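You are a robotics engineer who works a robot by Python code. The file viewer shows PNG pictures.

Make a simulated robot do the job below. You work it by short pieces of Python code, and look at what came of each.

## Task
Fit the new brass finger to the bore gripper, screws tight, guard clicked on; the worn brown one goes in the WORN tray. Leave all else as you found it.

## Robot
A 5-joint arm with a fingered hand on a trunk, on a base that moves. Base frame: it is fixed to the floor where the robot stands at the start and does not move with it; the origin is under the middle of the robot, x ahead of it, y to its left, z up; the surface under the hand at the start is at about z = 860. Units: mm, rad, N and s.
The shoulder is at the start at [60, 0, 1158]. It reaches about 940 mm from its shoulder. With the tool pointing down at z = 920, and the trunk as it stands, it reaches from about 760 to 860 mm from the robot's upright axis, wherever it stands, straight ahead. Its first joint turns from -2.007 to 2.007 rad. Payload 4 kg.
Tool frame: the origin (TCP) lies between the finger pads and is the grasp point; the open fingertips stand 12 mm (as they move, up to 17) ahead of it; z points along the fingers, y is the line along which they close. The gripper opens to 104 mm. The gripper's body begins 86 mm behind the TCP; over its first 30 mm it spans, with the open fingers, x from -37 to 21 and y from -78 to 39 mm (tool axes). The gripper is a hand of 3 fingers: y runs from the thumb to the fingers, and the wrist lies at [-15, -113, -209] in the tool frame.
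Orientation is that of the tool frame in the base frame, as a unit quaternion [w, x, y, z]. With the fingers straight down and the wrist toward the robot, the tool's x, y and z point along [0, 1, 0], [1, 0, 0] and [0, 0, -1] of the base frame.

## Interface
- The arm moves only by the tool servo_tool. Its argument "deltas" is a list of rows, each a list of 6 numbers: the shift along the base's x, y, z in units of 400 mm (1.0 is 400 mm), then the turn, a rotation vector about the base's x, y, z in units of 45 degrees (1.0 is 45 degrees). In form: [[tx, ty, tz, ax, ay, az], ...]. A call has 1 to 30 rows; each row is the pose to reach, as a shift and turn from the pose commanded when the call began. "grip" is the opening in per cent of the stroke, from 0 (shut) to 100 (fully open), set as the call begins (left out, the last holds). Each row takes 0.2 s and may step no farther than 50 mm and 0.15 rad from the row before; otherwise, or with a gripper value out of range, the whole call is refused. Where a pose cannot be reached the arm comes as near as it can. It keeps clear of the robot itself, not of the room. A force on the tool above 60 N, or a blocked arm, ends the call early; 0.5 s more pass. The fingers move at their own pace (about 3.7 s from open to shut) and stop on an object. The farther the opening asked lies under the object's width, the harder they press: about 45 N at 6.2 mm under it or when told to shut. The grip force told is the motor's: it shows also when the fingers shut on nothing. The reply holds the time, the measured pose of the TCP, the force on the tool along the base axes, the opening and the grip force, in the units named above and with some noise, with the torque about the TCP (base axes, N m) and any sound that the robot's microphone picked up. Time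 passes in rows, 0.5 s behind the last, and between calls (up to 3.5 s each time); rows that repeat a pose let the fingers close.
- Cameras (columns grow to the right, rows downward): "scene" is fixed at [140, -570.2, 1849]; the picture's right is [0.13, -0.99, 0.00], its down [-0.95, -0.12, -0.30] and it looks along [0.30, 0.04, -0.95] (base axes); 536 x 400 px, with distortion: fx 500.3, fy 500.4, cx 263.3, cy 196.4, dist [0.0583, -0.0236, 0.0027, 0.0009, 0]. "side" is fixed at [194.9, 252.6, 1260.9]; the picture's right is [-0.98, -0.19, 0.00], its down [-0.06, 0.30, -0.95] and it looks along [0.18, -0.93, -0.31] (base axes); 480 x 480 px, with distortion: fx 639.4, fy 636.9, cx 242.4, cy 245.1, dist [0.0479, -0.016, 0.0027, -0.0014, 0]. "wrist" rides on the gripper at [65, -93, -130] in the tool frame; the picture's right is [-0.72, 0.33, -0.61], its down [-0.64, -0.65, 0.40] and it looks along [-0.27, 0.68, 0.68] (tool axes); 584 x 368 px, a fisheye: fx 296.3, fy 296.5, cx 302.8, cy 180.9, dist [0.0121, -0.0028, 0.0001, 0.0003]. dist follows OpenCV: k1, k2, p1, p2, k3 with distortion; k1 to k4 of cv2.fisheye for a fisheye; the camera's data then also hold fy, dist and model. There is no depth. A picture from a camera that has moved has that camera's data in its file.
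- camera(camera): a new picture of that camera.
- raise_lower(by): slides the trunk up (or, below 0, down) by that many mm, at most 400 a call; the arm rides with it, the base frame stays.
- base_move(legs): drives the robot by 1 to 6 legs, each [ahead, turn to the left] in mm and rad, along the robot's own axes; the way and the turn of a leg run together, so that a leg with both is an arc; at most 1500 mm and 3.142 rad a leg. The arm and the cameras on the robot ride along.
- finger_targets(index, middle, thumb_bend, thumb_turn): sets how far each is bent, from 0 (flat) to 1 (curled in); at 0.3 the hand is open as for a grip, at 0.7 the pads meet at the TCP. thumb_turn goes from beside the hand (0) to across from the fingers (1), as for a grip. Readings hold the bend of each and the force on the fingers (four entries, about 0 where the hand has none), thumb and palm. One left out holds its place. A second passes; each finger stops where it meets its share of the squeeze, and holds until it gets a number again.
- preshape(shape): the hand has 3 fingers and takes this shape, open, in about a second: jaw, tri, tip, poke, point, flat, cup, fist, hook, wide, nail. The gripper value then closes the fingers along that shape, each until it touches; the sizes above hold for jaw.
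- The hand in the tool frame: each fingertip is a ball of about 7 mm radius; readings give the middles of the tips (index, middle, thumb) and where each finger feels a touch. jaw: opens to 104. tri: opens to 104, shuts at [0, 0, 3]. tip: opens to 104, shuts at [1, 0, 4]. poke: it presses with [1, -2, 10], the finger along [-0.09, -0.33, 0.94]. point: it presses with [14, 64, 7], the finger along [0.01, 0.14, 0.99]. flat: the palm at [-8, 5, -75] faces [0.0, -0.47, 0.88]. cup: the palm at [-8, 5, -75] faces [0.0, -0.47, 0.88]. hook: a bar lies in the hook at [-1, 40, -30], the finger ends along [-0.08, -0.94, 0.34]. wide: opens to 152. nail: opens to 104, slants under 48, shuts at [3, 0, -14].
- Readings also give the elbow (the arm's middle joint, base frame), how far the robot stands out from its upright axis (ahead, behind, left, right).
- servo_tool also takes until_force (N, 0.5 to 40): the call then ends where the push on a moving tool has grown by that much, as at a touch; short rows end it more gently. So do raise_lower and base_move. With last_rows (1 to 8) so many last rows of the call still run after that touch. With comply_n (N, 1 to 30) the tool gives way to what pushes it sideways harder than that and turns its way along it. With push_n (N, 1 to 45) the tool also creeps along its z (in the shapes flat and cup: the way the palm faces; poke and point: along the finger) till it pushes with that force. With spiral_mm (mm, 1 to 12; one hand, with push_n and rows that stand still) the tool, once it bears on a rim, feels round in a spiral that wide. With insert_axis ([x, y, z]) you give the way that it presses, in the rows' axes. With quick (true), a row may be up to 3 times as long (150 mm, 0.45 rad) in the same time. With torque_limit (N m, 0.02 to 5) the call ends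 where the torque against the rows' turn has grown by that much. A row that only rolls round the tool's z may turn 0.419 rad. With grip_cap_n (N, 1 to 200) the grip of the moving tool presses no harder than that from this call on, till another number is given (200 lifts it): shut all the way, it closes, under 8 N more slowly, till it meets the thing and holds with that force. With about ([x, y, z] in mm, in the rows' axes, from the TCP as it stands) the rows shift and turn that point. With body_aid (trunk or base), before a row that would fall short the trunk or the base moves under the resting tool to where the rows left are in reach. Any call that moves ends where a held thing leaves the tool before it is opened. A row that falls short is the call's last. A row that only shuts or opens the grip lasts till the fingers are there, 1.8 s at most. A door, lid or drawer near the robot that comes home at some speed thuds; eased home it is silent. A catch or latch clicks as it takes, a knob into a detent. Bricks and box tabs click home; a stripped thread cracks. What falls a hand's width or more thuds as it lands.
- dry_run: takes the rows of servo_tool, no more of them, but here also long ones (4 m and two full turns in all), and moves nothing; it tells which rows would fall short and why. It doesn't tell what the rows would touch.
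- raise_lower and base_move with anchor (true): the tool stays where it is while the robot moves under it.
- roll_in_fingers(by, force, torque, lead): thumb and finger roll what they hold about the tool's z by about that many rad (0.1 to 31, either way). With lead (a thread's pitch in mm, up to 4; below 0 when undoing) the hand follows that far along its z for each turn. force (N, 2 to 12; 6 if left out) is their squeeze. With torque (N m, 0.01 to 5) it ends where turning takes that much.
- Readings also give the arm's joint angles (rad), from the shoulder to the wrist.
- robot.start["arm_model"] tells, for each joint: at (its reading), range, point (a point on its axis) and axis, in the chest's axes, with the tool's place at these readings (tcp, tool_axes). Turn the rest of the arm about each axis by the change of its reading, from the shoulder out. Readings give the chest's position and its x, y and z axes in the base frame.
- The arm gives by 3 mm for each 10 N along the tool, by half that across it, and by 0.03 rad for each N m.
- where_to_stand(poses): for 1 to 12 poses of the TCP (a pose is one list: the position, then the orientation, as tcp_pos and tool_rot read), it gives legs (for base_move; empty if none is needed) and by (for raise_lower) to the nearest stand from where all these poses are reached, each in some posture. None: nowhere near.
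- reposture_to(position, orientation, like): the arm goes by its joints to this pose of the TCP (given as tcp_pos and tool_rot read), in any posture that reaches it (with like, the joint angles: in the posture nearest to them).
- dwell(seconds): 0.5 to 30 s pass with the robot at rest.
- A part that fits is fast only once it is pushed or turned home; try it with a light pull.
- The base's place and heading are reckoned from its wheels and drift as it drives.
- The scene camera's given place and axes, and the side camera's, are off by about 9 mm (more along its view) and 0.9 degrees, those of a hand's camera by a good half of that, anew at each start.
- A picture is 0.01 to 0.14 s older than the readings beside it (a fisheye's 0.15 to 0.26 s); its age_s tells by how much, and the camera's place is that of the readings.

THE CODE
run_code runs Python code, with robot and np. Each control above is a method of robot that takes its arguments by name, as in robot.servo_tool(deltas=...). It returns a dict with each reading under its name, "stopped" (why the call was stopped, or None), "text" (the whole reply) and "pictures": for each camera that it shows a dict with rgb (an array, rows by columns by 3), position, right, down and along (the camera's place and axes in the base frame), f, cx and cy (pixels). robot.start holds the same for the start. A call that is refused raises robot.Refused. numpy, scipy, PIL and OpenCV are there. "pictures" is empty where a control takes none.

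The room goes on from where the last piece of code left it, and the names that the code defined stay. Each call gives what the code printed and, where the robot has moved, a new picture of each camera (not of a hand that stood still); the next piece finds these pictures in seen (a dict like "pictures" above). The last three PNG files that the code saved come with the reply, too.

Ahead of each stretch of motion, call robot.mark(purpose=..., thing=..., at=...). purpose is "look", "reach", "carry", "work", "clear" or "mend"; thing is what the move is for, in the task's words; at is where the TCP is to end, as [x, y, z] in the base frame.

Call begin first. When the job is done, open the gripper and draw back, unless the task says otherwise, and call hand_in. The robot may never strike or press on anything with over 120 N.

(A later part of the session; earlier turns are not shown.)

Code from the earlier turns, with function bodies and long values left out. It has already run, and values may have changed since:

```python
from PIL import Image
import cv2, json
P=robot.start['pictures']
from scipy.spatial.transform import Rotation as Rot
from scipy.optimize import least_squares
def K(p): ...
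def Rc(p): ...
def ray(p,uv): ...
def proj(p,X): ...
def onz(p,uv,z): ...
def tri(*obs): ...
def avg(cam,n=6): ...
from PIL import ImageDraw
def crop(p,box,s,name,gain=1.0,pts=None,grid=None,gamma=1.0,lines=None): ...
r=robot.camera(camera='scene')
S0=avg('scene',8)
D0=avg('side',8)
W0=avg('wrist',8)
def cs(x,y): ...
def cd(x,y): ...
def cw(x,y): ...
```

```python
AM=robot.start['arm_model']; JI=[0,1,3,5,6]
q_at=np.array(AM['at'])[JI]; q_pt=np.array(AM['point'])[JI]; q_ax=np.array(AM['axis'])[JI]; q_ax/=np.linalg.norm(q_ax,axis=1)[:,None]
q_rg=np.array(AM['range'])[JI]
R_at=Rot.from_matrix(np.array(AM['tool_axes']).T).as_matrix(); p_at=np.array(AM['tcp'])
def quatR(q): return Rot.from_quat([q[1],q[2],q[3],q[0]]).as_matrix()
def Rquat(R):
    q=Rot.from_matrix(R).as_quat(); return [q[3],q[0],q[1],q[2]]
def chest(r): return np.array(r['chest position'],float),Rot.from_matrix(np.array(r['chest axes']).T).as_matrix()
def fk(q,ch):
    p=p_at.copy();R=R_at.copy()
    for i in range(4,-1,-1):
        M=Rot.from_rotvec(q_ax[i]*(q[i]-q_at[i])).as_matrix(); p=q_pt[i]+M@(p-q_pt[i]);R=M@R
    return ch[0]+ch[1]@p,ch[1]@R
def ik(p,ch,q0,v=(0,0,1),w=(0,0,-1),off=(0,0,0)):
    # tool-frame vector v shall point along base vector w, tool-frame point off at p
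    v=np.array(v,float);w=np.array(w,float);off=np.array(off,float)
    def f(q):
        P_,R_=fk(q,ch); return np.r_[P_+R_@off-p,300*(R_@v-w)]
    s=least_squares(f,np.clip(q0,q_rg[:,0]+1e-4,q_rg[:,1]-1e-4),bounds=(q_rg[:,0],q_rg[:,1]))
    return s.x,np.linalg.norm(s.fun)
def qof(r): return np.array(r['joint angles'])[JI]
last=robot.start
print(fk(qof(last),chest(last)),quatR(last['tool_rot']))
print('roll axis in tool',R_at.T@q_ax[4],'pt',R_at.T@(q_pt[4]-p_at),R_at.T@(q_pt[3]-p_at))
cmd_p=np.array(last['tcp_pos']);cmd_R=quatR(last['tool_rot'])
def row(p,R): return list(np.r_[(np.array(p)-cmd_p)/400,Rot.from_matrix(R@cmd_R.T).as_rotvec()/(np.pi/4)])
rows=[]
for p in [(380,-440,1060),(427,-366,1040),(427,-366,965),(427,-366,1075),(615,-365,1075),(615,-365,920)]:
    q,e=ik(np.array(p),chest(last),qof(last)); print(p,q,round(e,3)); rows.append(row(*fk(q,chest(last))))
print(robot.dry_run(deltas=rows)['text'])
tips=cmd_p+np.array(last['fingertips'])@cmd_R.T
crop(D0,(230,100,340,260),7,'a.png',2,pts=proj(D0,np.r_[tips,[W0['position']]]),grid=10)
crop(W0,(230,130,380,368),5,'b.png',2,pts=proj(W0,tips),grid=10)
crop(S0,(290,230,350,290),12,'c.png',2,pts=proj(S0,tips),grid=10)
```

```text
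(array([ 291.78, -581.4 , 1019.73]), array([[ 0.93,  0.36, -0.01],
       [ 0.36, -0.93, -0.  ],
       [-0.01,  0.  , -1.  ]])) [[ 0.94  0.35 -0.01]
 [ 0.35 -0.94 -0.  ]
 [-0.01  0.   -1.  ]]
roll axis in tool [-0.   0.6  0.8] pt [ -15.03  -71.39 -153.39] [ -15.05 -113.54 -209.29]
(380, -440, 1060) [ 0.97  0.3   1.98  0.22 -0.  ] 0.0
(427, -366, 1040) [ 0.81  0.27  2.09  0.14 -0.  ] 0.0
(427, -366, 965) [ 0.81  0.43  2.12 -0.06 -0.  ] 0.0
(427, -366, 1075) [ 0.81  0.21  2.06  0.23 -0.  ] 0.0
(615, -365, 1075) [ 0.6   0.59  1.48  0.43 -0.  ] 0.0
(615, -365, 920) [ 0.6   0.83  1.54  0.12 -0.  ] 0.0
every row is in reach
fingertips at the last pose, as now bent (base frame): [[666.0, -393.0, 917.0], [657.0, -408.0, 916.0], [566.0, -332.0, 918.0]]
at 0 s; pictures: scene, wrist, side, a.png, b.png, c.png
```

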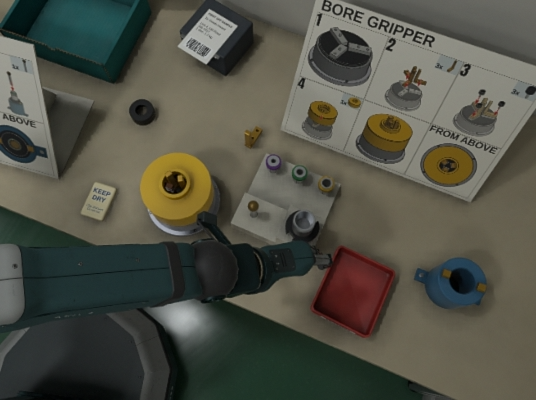

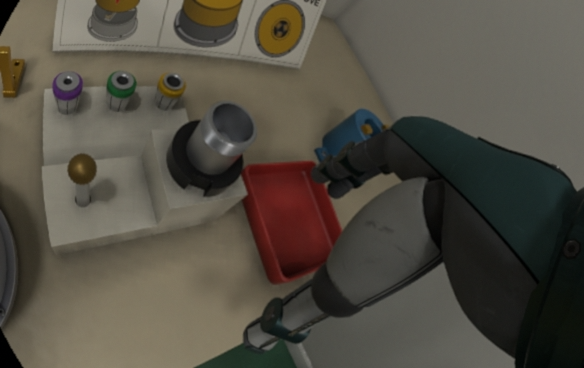

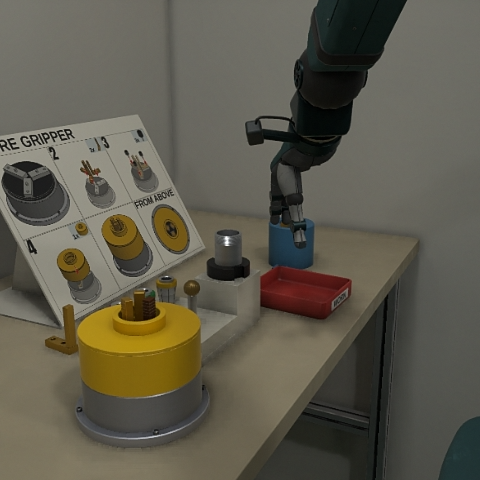

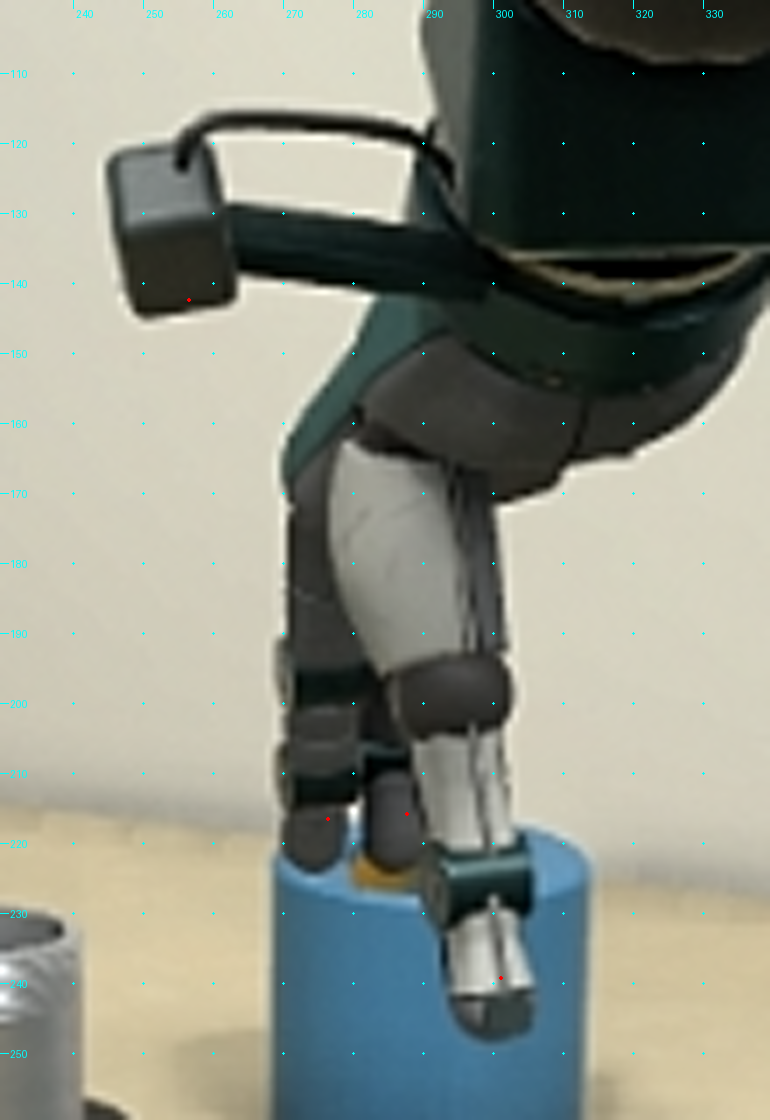

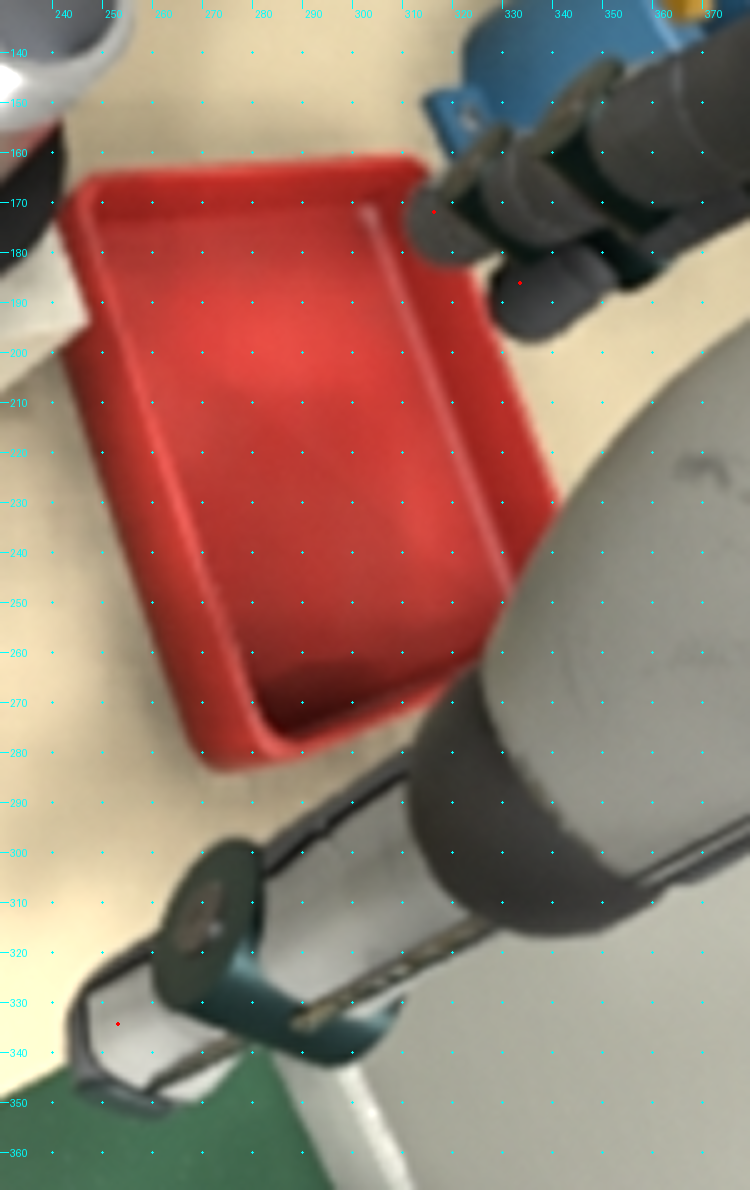

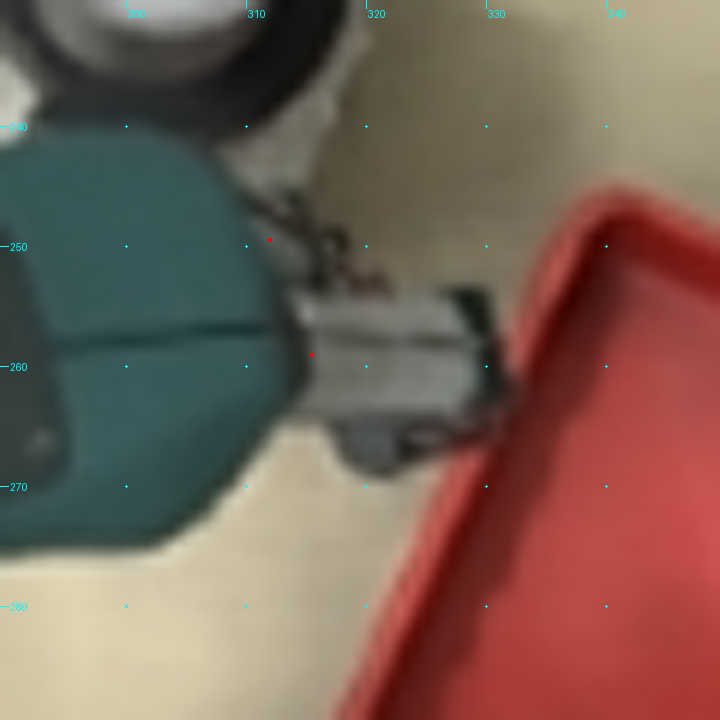

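```python
from scipy.interpolate import PchipInterpolator
LOG=[]
def show(r,keys=('time_s','tcp_pos','wrist_force','torque','width','grip_force','finger forces','fingertips','joint angles','stopped')):
    print(' | '.join(f'{k}: {r.get(k)}' for k in keys))
    std=set(robot.start.keys())
    for l in r['text'].split('\n'):
        if l.split(':')[0] not in std: print('   >>',l)
def sync(r):
    global cmd_p,cmd_R
    cmd_p=np.array(r['tcp_pos'],float);cmd_R=quatR(r['tool_rot'])
def send(poses,verbose=True,**kw):
    global cmd_p,cmd_R,last
    r=robot.servo_tool(deltas=[row(p,R) for p,R in poses],**kw); last=r; LOG.append({k:v for k,v in r.items() if k!='pictures'})
    if r['stopped'] or any(k in kw for k in('push_n','comply_n')): sync(r)
    else: cmd_p,cmd_R=np.array(poses[-1][0],float),poses[-1][1]
    if verbose: show(r)
    return r
def path(wps,n,ease=True):
    W=np.array([cmd_p]+[np.array(w,float) for w in wps]); s=np.r_[0,np.cumsum(np.linalg.norm(np.diff(W,axis=0),axis=1)+1e-6)]
    t=np.arange(1,n+1)/n
    if ease: t=0.7*(0.5-0.5*np.cos(np.pi*t))+0.3*t
    return PchipInterpolator(s,W)(t*s[-1])
def posesfor(pts,v=(0,0,1)):
    q=qof(last);ch=chest(last);out=[]
    for p in pts:
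        q,e=ik(p,ch,q,v); assert e<0.5,(p,e)
        out.append((np.array(p,float),fk(q,ch)[1]))
    return out
def go(wps,n,v=(0,0,1),hold=0,ease=True,**kw):
    ps=posesfor(path(wps,n,ease),v); return send(ps+[ps[-1]]*hold,**kw)
V={0:dict(S=S0,D=D0,W=W0,r=robot.start)}
def snap(n=5):
    k=max(V)+1; V[k]=dict(S=avg('scene',n),D=avg('side',n),W=avg('wrist',n),r={a:b for a,b in last.items() if a!='pictures'}); print('view',k); return V[k]
def tipsof(r): return np.array(r['tcp_pos'])+np.array(r['fingertips'])@quatR(r['tool_rot']).T
robot.mark(purpose='reach',thing='guard',at=[430,-357,969])
r=go([(360,-465,1040),(430,-357,1028)],9,grip=78)
v=snap()
crop(v['W'],(0,0,584,368),2.2,'a.png',1.3,pts=proj(v['W'],tipsof(r)),grid=50)
crop(v['D'],(60,200,230,370),7,'b.png',1.6,pts=proj(v['D'],tipsof(r)),grid=10)
crop(v['S'],(0,100,400,400),3,'c.png',1.6,pts=proj(v['S'],tipsof(r)),grid=50)
```

```text
time_s: 2.3 | tcp_pos: [427.6, -357.7, 1028.2] | wrist_force: [0.3, -0.2, 0.7] | torque: [-0.01, 0.01, 0.0] | width: 82.3 | grip_force: 0.0 | finger forces: [0.1, 0.0, 0.0, 0.0, 0.0, 0.0] | fingertips: [[6.3, 46.4, 4.9], [-11.9, 46.0, 4.3], [0.3, -48.0, 3.2]] | joint angles: [0.799, 0.288, 0.0, 2.107, 0.0, 0.101, -0.009] | stopped: None
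   >> joints allow a turn about the tool's z of: [0.0, 0.0]
view 1
at 2 s; pictures: scene, wrist, side, a.png, b.png, c.png
```

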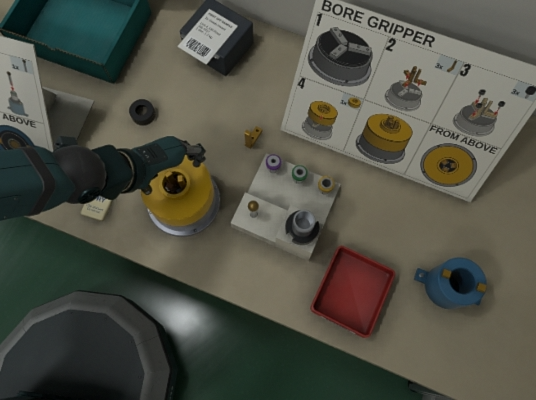

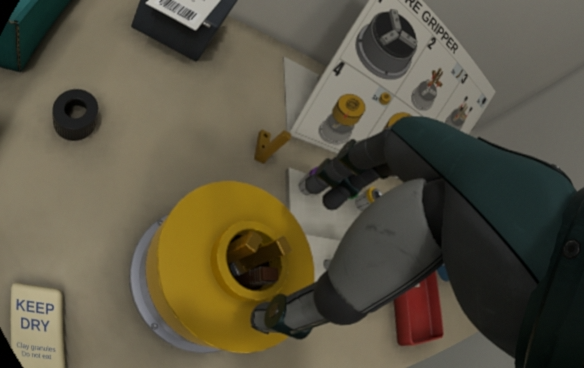

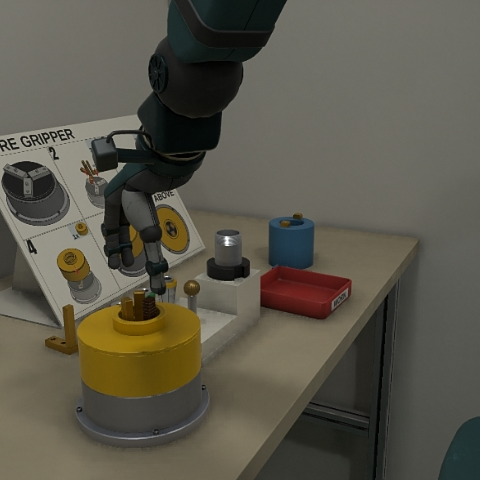

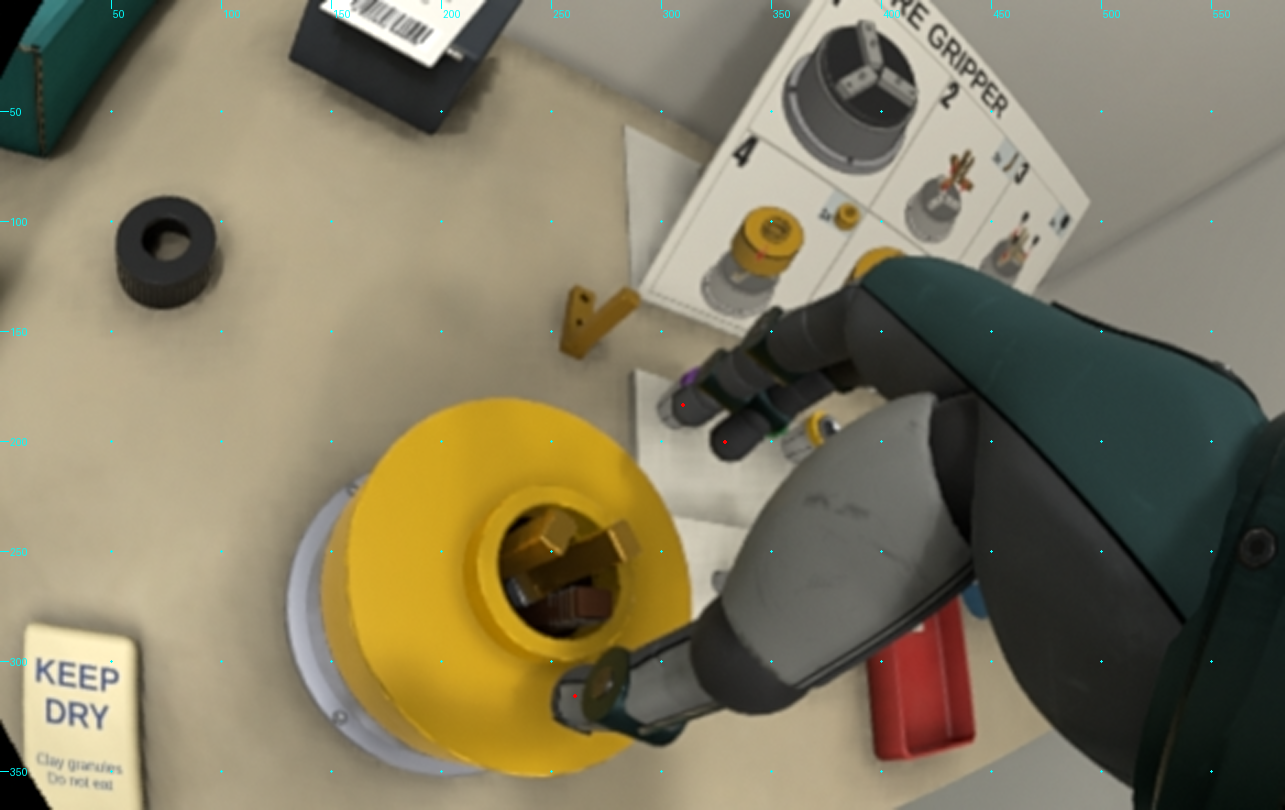

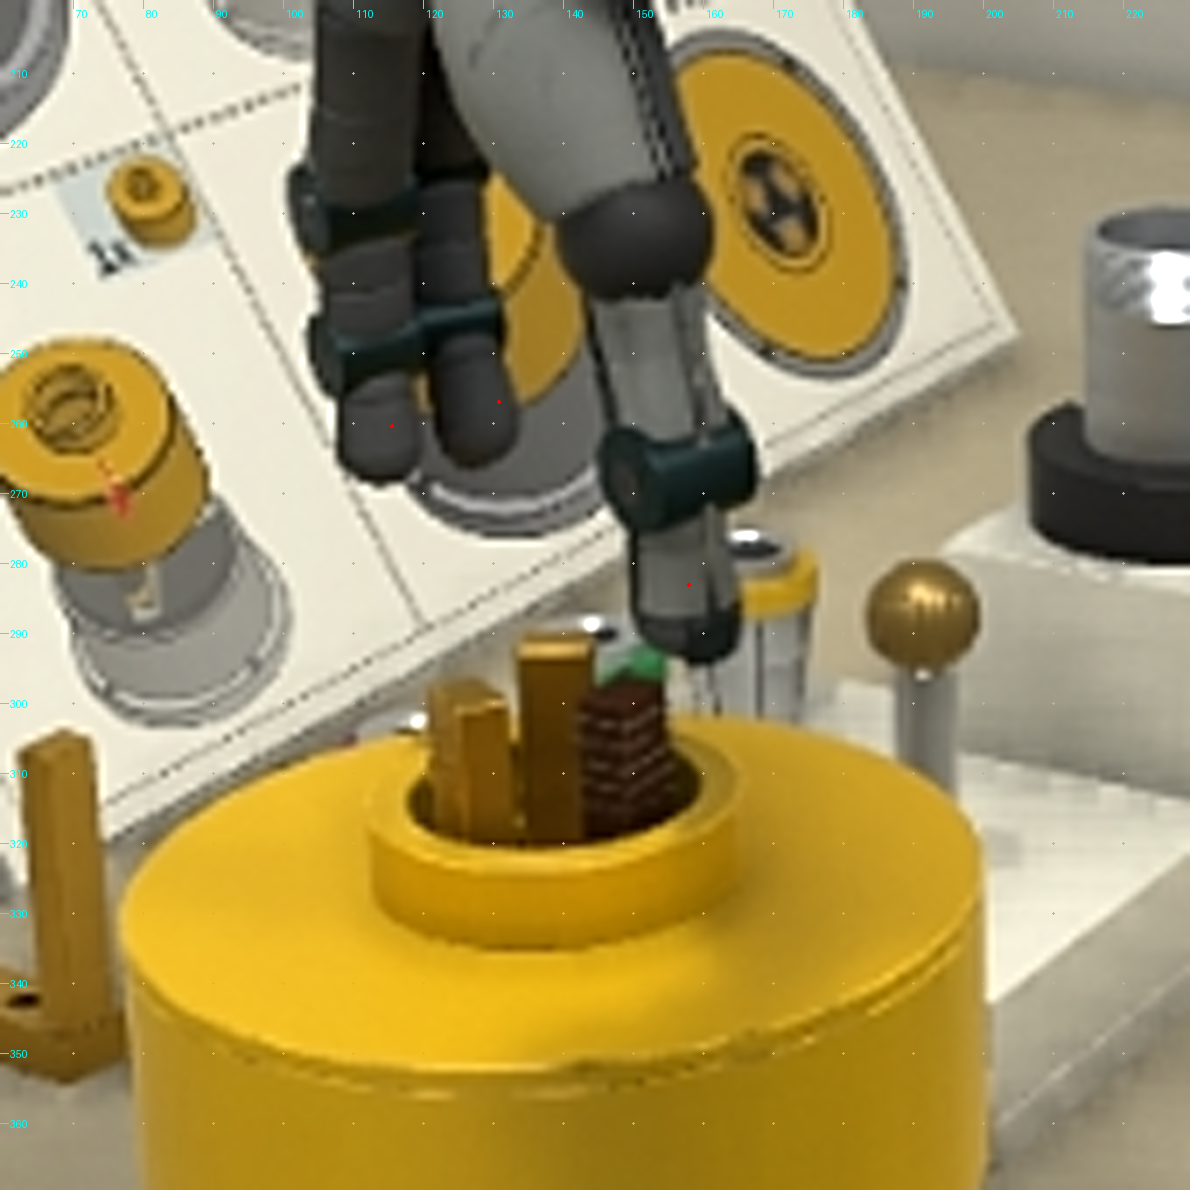

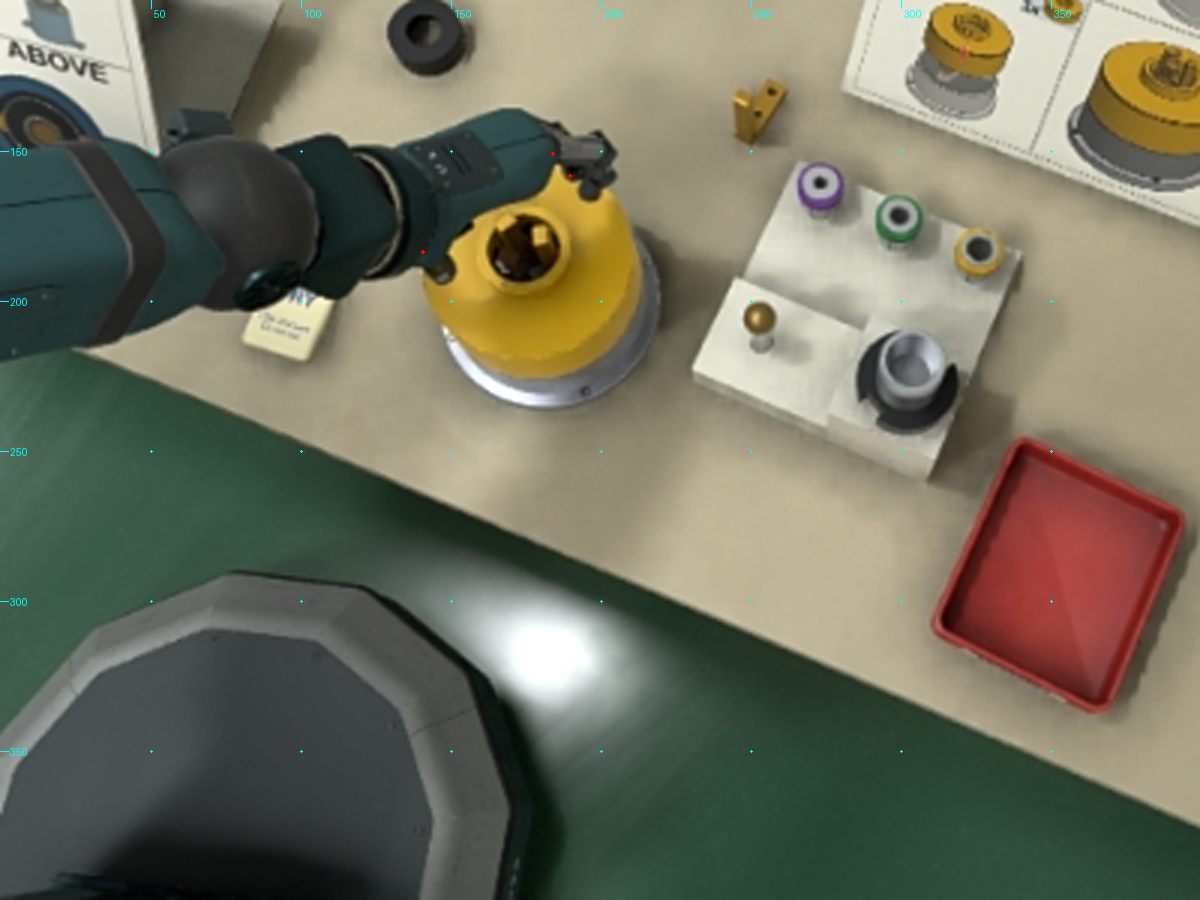

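```python
for k in V:
    r=V[k]['r'];W=V[k]['W'];R=quatR(r['tool_rot'])
    print(R.T@(W['position']-r['tcp_pos']),(Rc(W)@R).round(4).tolist())
for i in range(3):
    rr=robot.camera(camera='wrist'); print(rr.keys(), rr['pictures']['wrist']['position'],rr['pictures']['wrist']['along'].tolist())
def sheet(items,name,h=10,s=10,cols=6,gain=1.6):
    n=len(items);sz=(2*h+1)*s
    im=Image.new('RGB',(cols*(sz+4),((n+cols-1)//cols)*(sz+4)))
    d=ImageDraw.Draw(im)
    for i,(lab,p,uv) in enumerate(items):
        M=np.array([[1/s,0,uv[0]-(sz/2-.5)/s],[0,1/s,uv[1]-(sz/2-.5)/s]])
        a=cv2.warpAffine(np.asarray(p['rgb'],np.float32),M,(sz,sz),flags=cv2.INTER_CUBIC|cv2.WARP_INVERSE_MAP)
        x,y=(i%cols)*(sz+4),(i//cols)*(sz+4)
        im.paste(Image.fromarray(np.clip(a*gain,0,255).astype(np.uint8)),(x,y))
        c=sz/2; d.ellipse([x+c-1.5,y+c-1.5,x+c+1.5,y+c+1.5],fill=(255,0,0)); d.text((x+2,y+2),f'{lab} {uv[0]:.1f},{uv[1]:.1f}',fill=(0,255,255))
    im.save(name)
OB={ # name: {cam-view: uv}
'ball':{'S0':cs(986,768),'D0':cd(971,107),'W0':cw(181,371)},
'h1':{'S0':cs(1018,163),'D0':cd(139,413),'W0':cw(37,140),'W1':cw(584,299)},
'h2':{'S0':cs(982,223),'D0':cd(201,437),'W1':cw(580,322)},
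'ntop':{'S0':cs(938,181),'D0':cd(230,216),'W1':cw(631,297)},
'f1':{'S0':cs(400,545),'D0':cd(657,130),'W1':cw(626,541)},
'f2':{'S0':cs(311,512),'D0':cd(580,174),'W1':cw(560,531)},
'fw':{'S0':cs(317,603),'D0':cd(714,176),'W1':cw(596,604)},
'cardBL':{'S0':(281,129.5),'D0':cd(190,338),'W0':cw(117,111),'W1':cw(637,298)},
'cardBR':{'S0':(471,201),'D0':(205,246.5),'W0':cw(661,150)},
'cardTR':{'D0':(137.5,114.5),'W1':cw(1090,201)},
'purple':{'S0':cs(1148,408),'W0':cw(149,178)},
'green':{'S0':(299.3,171.5),'D0':cd(686,123),'W0':cw(269,177)},
'yellow':{'S0':(326.2,182.3),'D0':cd(820,50),'W0':cw(382,178)},
'ring':{'S0':(141,109),'W1':cw(167,237)},
'boxc':{'S0':(225.5,75),'W1':cw(433,135)},
'label':{'S0':(206.5,63),'W1':cw(431,67)},
'bolt1':{'D0':cd(757,968),'W1':cw(340,716)},
'bolt2':{'D0':cd(296,835),'W1':cw(353,489)},
}
def pic(cv): return V[int(cv[1:])][cv[0]]
it=[(n+' '+c,pic(c),uv) for n,o in OB.items() for c,uv in o.items()]
sheet(it[:30],'a.png');sheet(it[30:],'b.png')
```

```text
[  63.93  -90.97 -128.68] [[-0.718, 0.3289, -0.6134], [-0.643, -0.651, 0.4035], [-0.2666, 0.6841, 0.679]]
[  64.22  -90.43 -127.95] [[-0.7187, 0.3266, -0.6139], [-0.6415, -0.6517, 0.4045], [-0.268, 0.6845, 0.6779]]
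dict_keys(['stopped', 'text', 'taken', 'pictures']) [ 410.7 -247.9 1156. ] [0.2851, -0.6775, -0.678]
dict_keys(['stopped', 'text', 'taken', 'pictures']) [ 410.7 -247.9 1156. ] [0.2851, -0.6775, -0.678]
dict_keys(['stopped', 'text', 'taken', 'pictures']) [ 410.7 -247.9 1156. ] [0.2851, -0.6775, -0.678]
at 2 s; pictures: a.png, b.png
```

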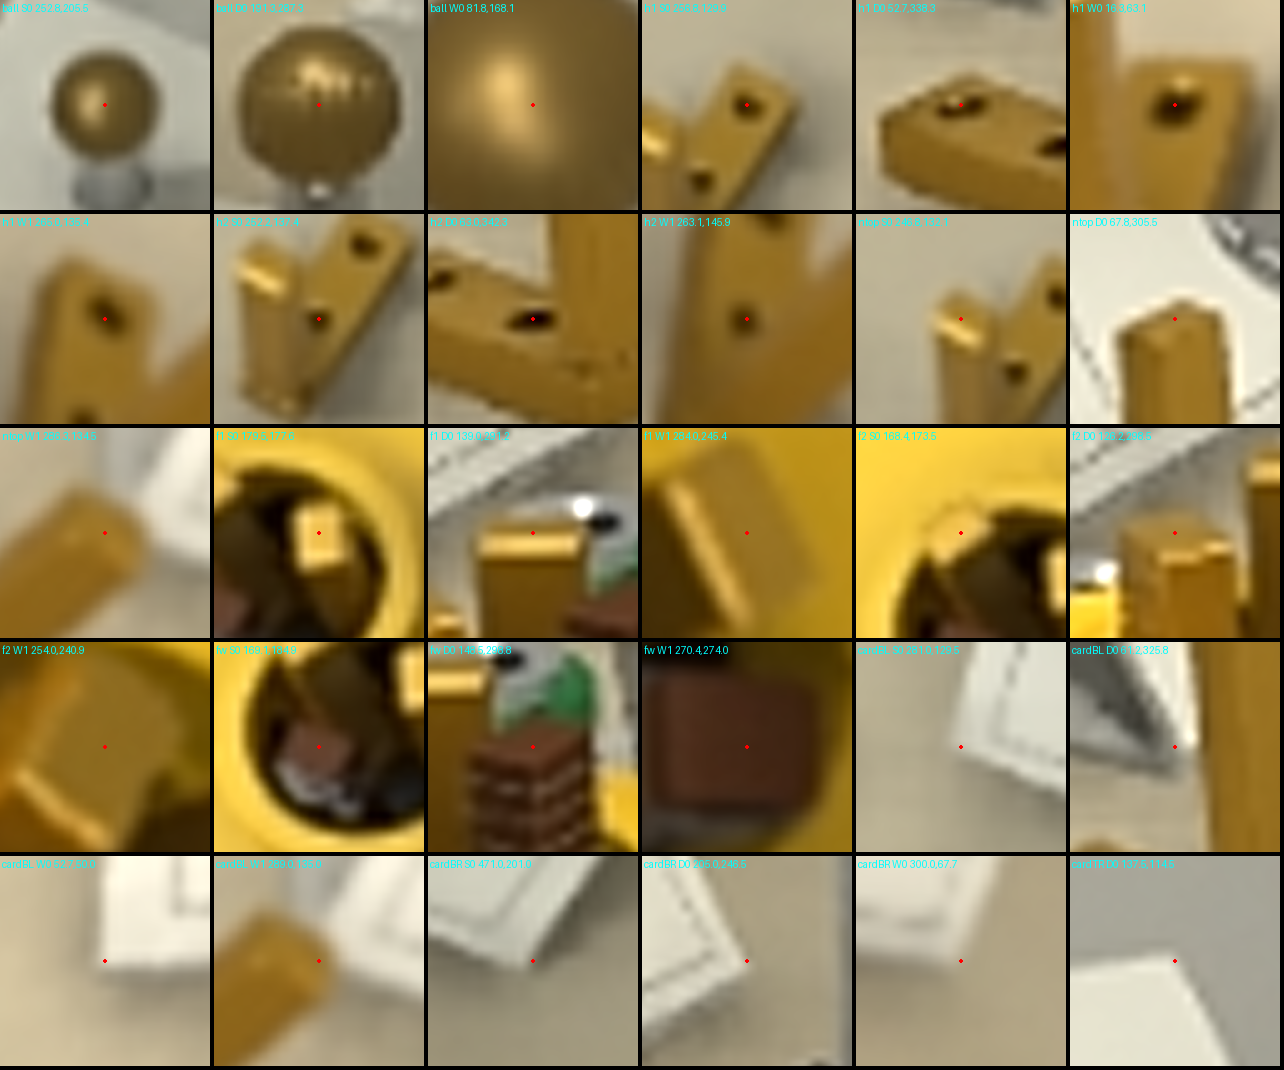

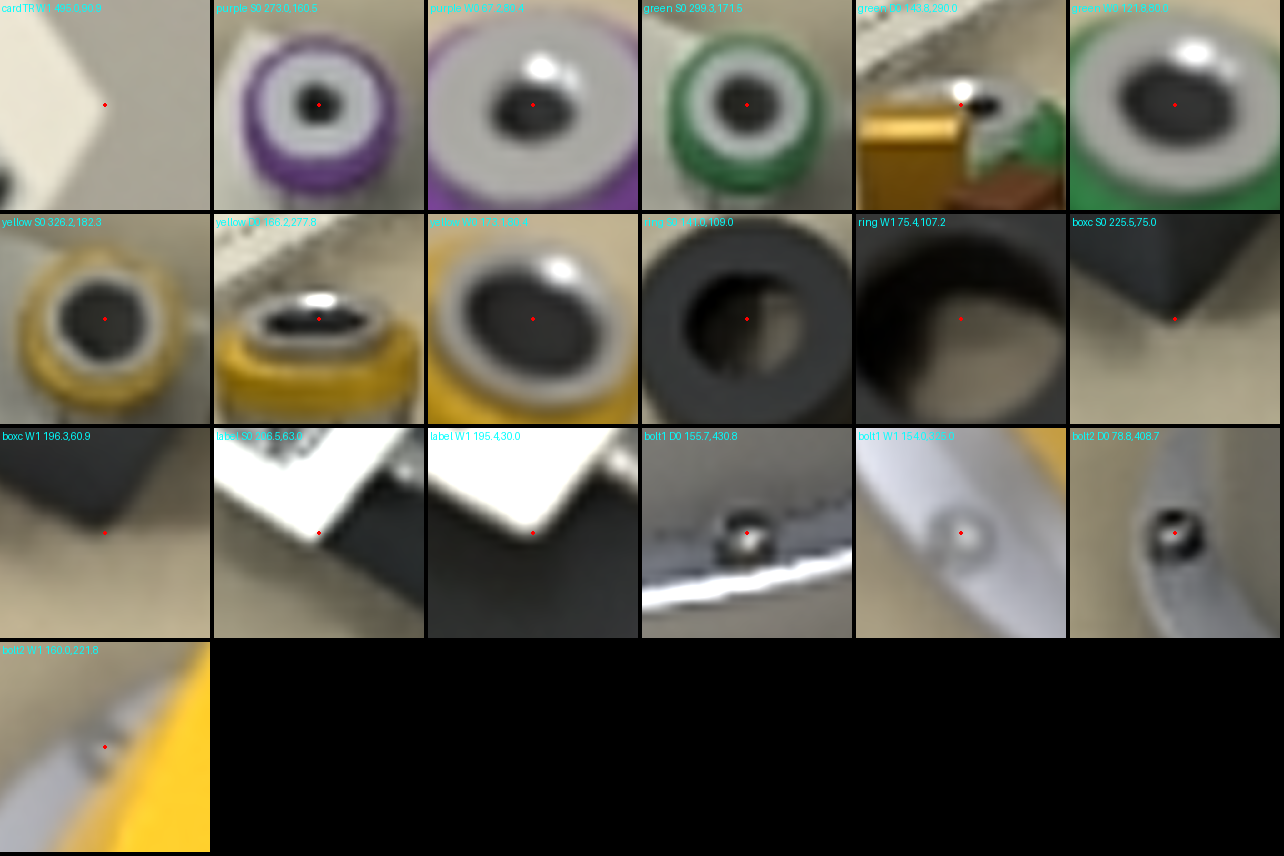

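```python
OB['cardBL']={'S0':(280,130),'W0':(52.3,50.8)}
OB['cardBR']={'S0':(470.3,202),'D0':(205,246.8),'W0':(300,68.3)}
OB['cardTR']['D0']=(137.5,113.7)
OB['ntop']['D0']=(67.4,305.8); OB['ntop']['W1']=(286.6,134.3)
OB['f2']['D0']=(126.3,298.8);OB['f1']['W1']=(283.7,245.6)
OB['fw']['S0']=(168.9,184.6)
del OB['green']['D0']; OB['yellow']['S0']=(326.0,182.5); OB['yellow']['D0']=(165.9,277.9)
OB['ring']['S0']=(140.8,109.6); OB['boxc']={'S0':(225.5,75.8),'W1':(196,61.1)}; OB['label']={'S0':(206.2,64),'W1':(195.3,30.9)}
OB['bolt1']={'D0':(155.6,431.3),'W1':(154.1,325.6)};OB['bolt2']={'D0':(78.8,409),'W1':(160.2,222)}
TIPOB={('D0',0):(274.3,219.4),('D0',1):(285.5,219.3),('D0',2):(299.7,242.3),
       ('W0',0):(319,174.3),('W0',1):(335.5,189.5),
       ('D1',0):(113.4,262.8),('D1',1):(127.3,260.3),('D1',2):(157.3,286.8),
       ('W1',0):cw(690,407),('W1',1):cw(730,442),('S1',2):(146.5,189.3),('S1',1):(195.8,161.5)}
del TIPOB[('S1',1)]
HE=[]
def addHE(r,W):
    R=quatR(r['tool_rot']); HE.append((R.T@(W['position']-r['tcp_pos']),Rc(W)@R))
for k in V: addHE(V[k]['r'],V[k]['W'])
def toolpose(W):
    t=np.mean([h[0] for h in HE],0); M=Rot.from_matrix(np.array([h[1] for h in HE])).mean().as_matrix()
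    R=Rot.from_matrix(Rc(W).T@M).as_matrix(); return W['position']-R@t,R
def corr(p,c,w=None):
    q={k:v for k,v in p.items()}; R0=Rot.from_matrix(Rc(p)).as_matrix()
    R=Rot.from_rotvec(np.array(c[3:6])/1000).as_matrix()@R0
    pos=p['position']+np.array(c[:3])@R0
    if w is not None:
        Rw,tw=w; pos=Rw@pos+tw; R=R@Rw.T
    q['position']=pos;q['right'],q['down'],q['along']=R; return q
CAL={'S':np.zeros(6),'D':np.zeros(6),'W':np.zeros(6)}
def cpic(cv): return corr(pic(cv),CAL[cv[0]])
def bundle(verbose=True):
    global PT
    names=list(OB); X0=[tri(*[(cpic(c),uv) for c,uv in OB[n].items()])[0] for n in names]
    cvs=sorted({c for o in OB.values() for c in o}|{c for c,_ in TIPOB})
    tp={}
    for (c,i) in TIPOB:
        k=int(c[1:]);p,R=toolpose(V[k]['W']); tp[(c,i)]=p+R@np.array(V[k]['r']['fingertips'][i])
    def f(x,lab=False):
        cal={'S':x[:6],'D':x[6:12],'W':x[12:18]};X=x[18:].reshape(-1,3)
        C={c:corr(pic(c),cal[c[0]]) for c in cvs};res=[];L=[]
        for n,Xi in zip(names,X):
            for c,uv in OB[n].items():
                e=proj(C[c],Xi)-uv; res+=list(e/0.4);L.append((n,c,e))
        for (c,i),uv in TIPOB.items():
            e=proj(C[c],tp[(c,i)])-uv; res+=list(e/0.8);L.append((i,c,e))
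        res+=list(x[:6]/[6,6,9,10,10,10])+list(x[6:12]/[6,6,9,10,10,10])+list(x[12:18]/[3,3,5,6,6,6])
        res.append((X[names.index('boxc')][2]-860)/3)
        return L if lab else np.array(res)
    s=least_squares(f,np.r_[CAL['S'],CAL['D'],CAL['W'],np.ravel(X0)],loss='soft_l1',f_scale=2)
    x=s.x;CAL.update(S=x[:6],D=x[6:12],W=x[12:18]);PT=dict(zip(names,x[18:].reshape(-1,3)))
    if verbose:
        print(CAL,s.cost)
        for n in names: print(n,PT[n])
        print([(a,b,e.round(1).tolist()) for a,b,e in f(x,True) if np.abs(e).max()>0.7])
bundle()
```

```text
{'S': array([-5.66, -5.34, -7.11, -5.19,  4.62,  3.05]), 'D': array([  0.92,  -1.77, -11.  ,  -2.39,  -2.13,   3.74]), 'W': array([ 0.05, -1.61, -4.32,  2.02,  9.09,  3.66])} 26.265655267583064
ball [ 409.24 -505.74  950.95]
h1 [ 604.71 -486.12  866.86]
h2 [ 586.3  -478.21  866.58]
ntop [ 570.5  -470.69  925.53]
f1 [ 430.91 -368.61  997.7 ]
f2 [ 437.48 -346.83  996.88]
fw [ 414.31 -352.39  996.85]
cardBL [ 613.6  -535.54  861.98]
cardBR [ 501.15 -942.94  863.14]
cardTR [ 653.65 -995.81 1122.58]
purple [ 522.43 -531.03  907.42]
green [ 505.83 -586.83  906.54]
yellow [ 488.99 -642.67  907.73]
ring [ 612.56 -232.32  883.45]
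boxc [ 732.24 -396.93  859.78]
label [ 712.6  -364.4   930.32]
bolt1 [ 391.64 -294.26  871.72]
bolt2 [ 489.85 -321.13  870.35]
[(2, 'D0', [-1.3, -0.0]), (1, 'W0', [0.1, -1.6]), (0, 'D1', [1.6, 0.1]), (1, 'D1', [2.7, -0.7]), (2, 'D1', [-0.6, -1.1]), (0, 'W1', [-0.9, 0.5]), (1, 'W1', [-0.4, 1.2]), (2, 'S1', [1.0, -0.6])]
at 2 s; pictures: none, as the robot has not moved
```

```python
def circ(c,r,z,n=72,a0=0,a1=2*np.pi):
    a=np.linspace(a0,a1,n+1); return np.c_[c[0]+r*np.cos(a),c[1]+r*np.sin(a),np.full(n+1,z)]
G=np.mean([PT[k] for k in('f1','f2','fw')],0);print(G)
def fitcirc(obs,x0):
    def f(x):
        return np.concatenate([np.linalg.norm(onz(cpic(c),uv,x[2]).reshape(-1,3)[:,:2]-x[:2],axis=1)-x[3] for c,uv in obs])
    s=least_squares(f,x0);return s.x,s.fun.round(1)
print('top',fitcirc([('S0',[cs(*p) for p in [(80,610),(652,600),(370,340),(360,877)]]),('D0',[cd(*p) for p in [(283,365),(1026,315),(620,500),(800,193)]]),('W1',[cw(*p) for p in [(505,398),(690,590),(540,776),(348,560)]])],[428,-356,962,67]))
print('collar',fitcirc([('S0',[cs(*p) for p in [(232,590),(483,585),(357,470),(357,705)]]),('D0',[cd(*p) for p in [(494,272),(817,258),(650,328)]]),('W1',[cw(*p) for p in [(548,487),(480,565),(565,658)]])],[428,-356,976,29]))
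print('bore',fitcirc([('S0',[cs(*p) for p in [(257,585),(455,578),(357,491),(355,674)]]),('D0',[cd(*p) for p in [(529,268),(782,255),(650,307)]]),('W1',[cw(*p) for p in [(550,504),(500,565),(565,637)]])],[428,-356,976,23]))
for c,box,s,n in [('D0',(60,270,230,460),6,'a.png'),('W1',(110,160,330,368),5,'b.png')]:
    p=cpic(c); crop(p,box,s,n,1.4,lines=[proj(p,circ(G,r,z)) for r,z in[(67,964),(29,976),(29,964),(23,976),(67,912),(77,869),(77,860)]])
```

```text
[ 427.57 -355.94  997.14]
top (array([ 427.44, -355.94,  963.19,   67.08]), array([ 0.1,  0.3, -0.1,  0.1,  0.2,  0.6,  0.3,  0.9, -0. , -1.5, -0.5, -0.5]))
collar (array([ 427.33, -356.48,  976.78,   29.  ]), array([ 0.3, -0. , -0.6,  0.6,  0.6,  0.1, -0.1, -0.1,  0. , -0.8]))
bore (array([ 427.59, -356.28,  978.05,   22.65]), array([ 0.5,  0.1, -0.3,  0.2,  0.3,  0.4, -0.1, -0.2, -0. , -0.9]))
at 2 s; pictures: a.png, b.png
```

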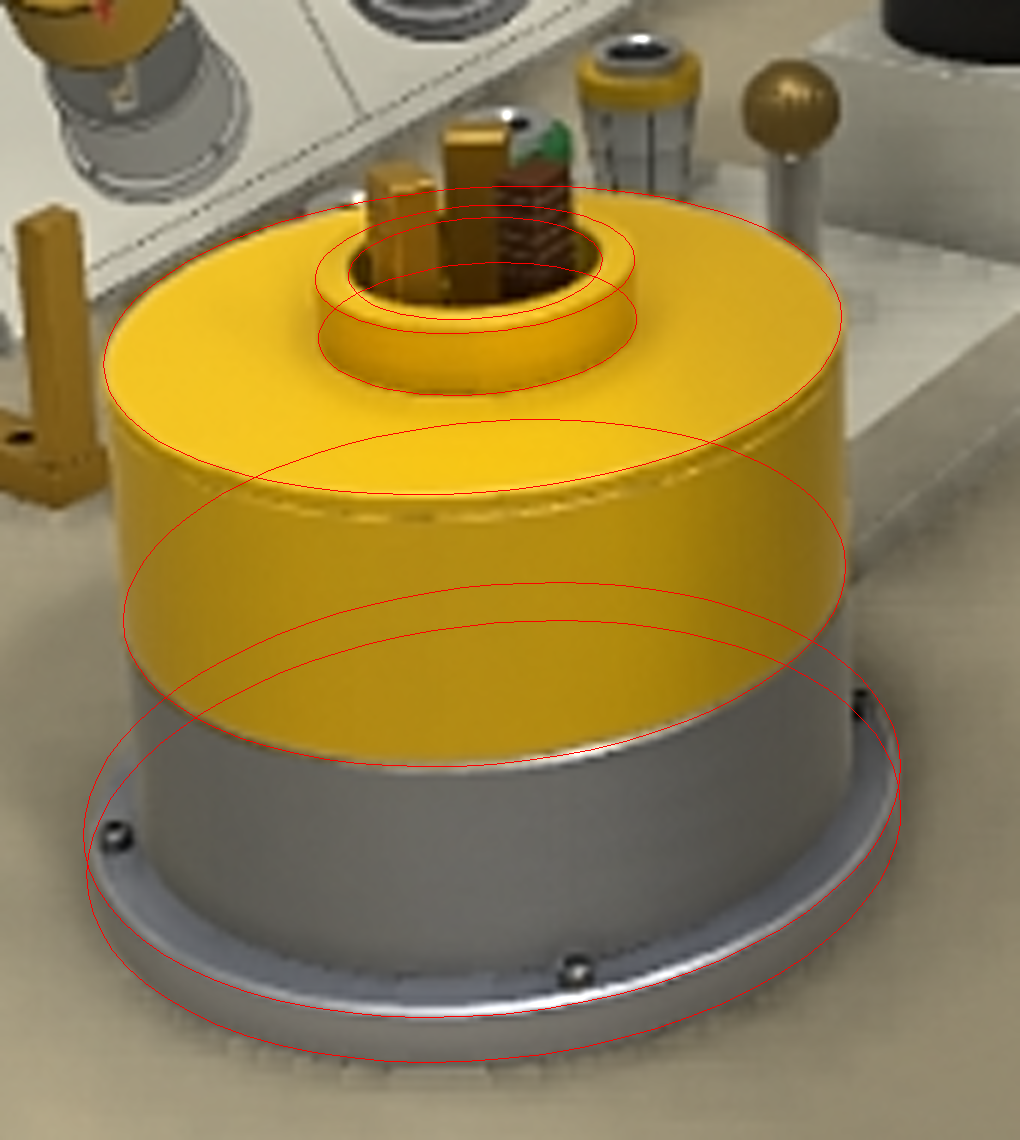

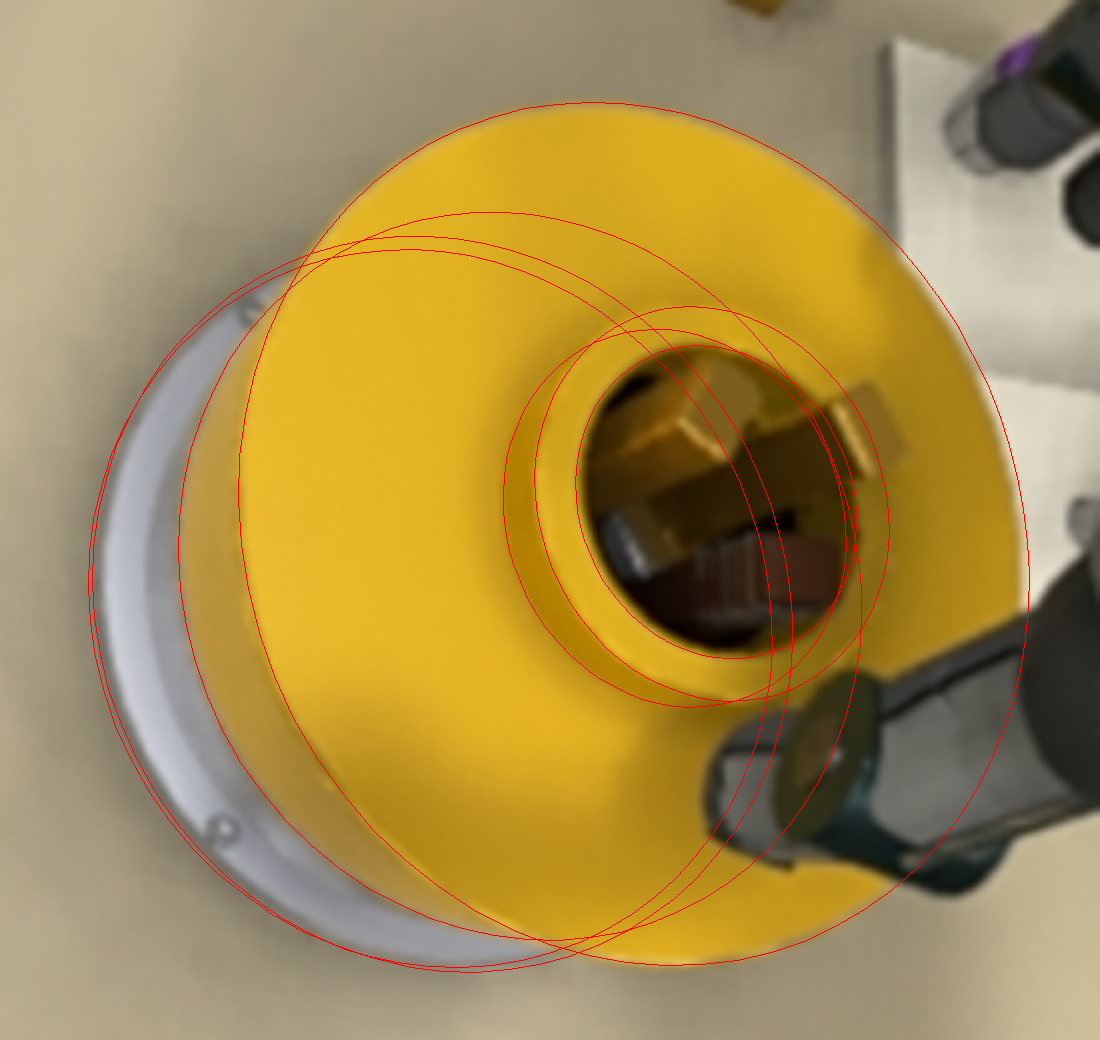

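```python
G=np.array([427.5,-356.1])
p,R=toolpose(V[1]['W']);print(p,cmd_p-p,Rot.from_matrix(cmd_R@R.T).as_rotvec())
off=cmd_p-p
tgt=np.r_[G,978.5]+1.4*R[:,0]
robot.mark(purpose='reach',thing='guard',at=list(tgt))
r=go([tgt+off],6,grip=68)
v=snap();addHE(r,v['W']);print(toolpose(v['W'])[0],tgt,tipsof(r))
crop(v['W'],(150,120,420,368),4,'a.png',1.3,pts=proj(cpic('W2'),tipsof(r)))
crop(v['D'],(60,240,230,370),7,'b.png',1.6,pts=proj(cpic('D2'),tipsof(r)),grid=10)
```

```text
[ 427.85 -357.87 1027.9 ] [2.15 0.87 0.1 ] [ 0. -0. -0.]
time_s: 4.0 | tcp_pos: [428.6, -355.4, 978.6] | wrist_force: [-0.2, 0.6, -0.4] | torque: [0.01, 0.0, 0.01] | width: 70.3 | grip_force: 0.1 | finger forces: [0.0, 0.0, 0.0, 0.0, 0.0, 0.1] | fingertips: [[5.3, 42.9, 4.6], [-10.7, 41.8, 3.4], [0.4, -43.4, 2.8]] | joint angles: [0.794, 0.394, 0.0, 2.135, 0.0, -0.033, -0.003] | stopped: None
   >> joints allow a turn about the tool's z of: [0.0, 0.0]
view 2
[ 429.06 -355.25  978.42] [ 428.5  -355.12  978.49] [[ 462.53 -382.18  974.  ]
 [ 450.37 -392.65  975.2 ]
 [ 398.38 -324.25  975.8 ]]
at 4 s; pictures: scene, wrist, side, a.png, b.png
```

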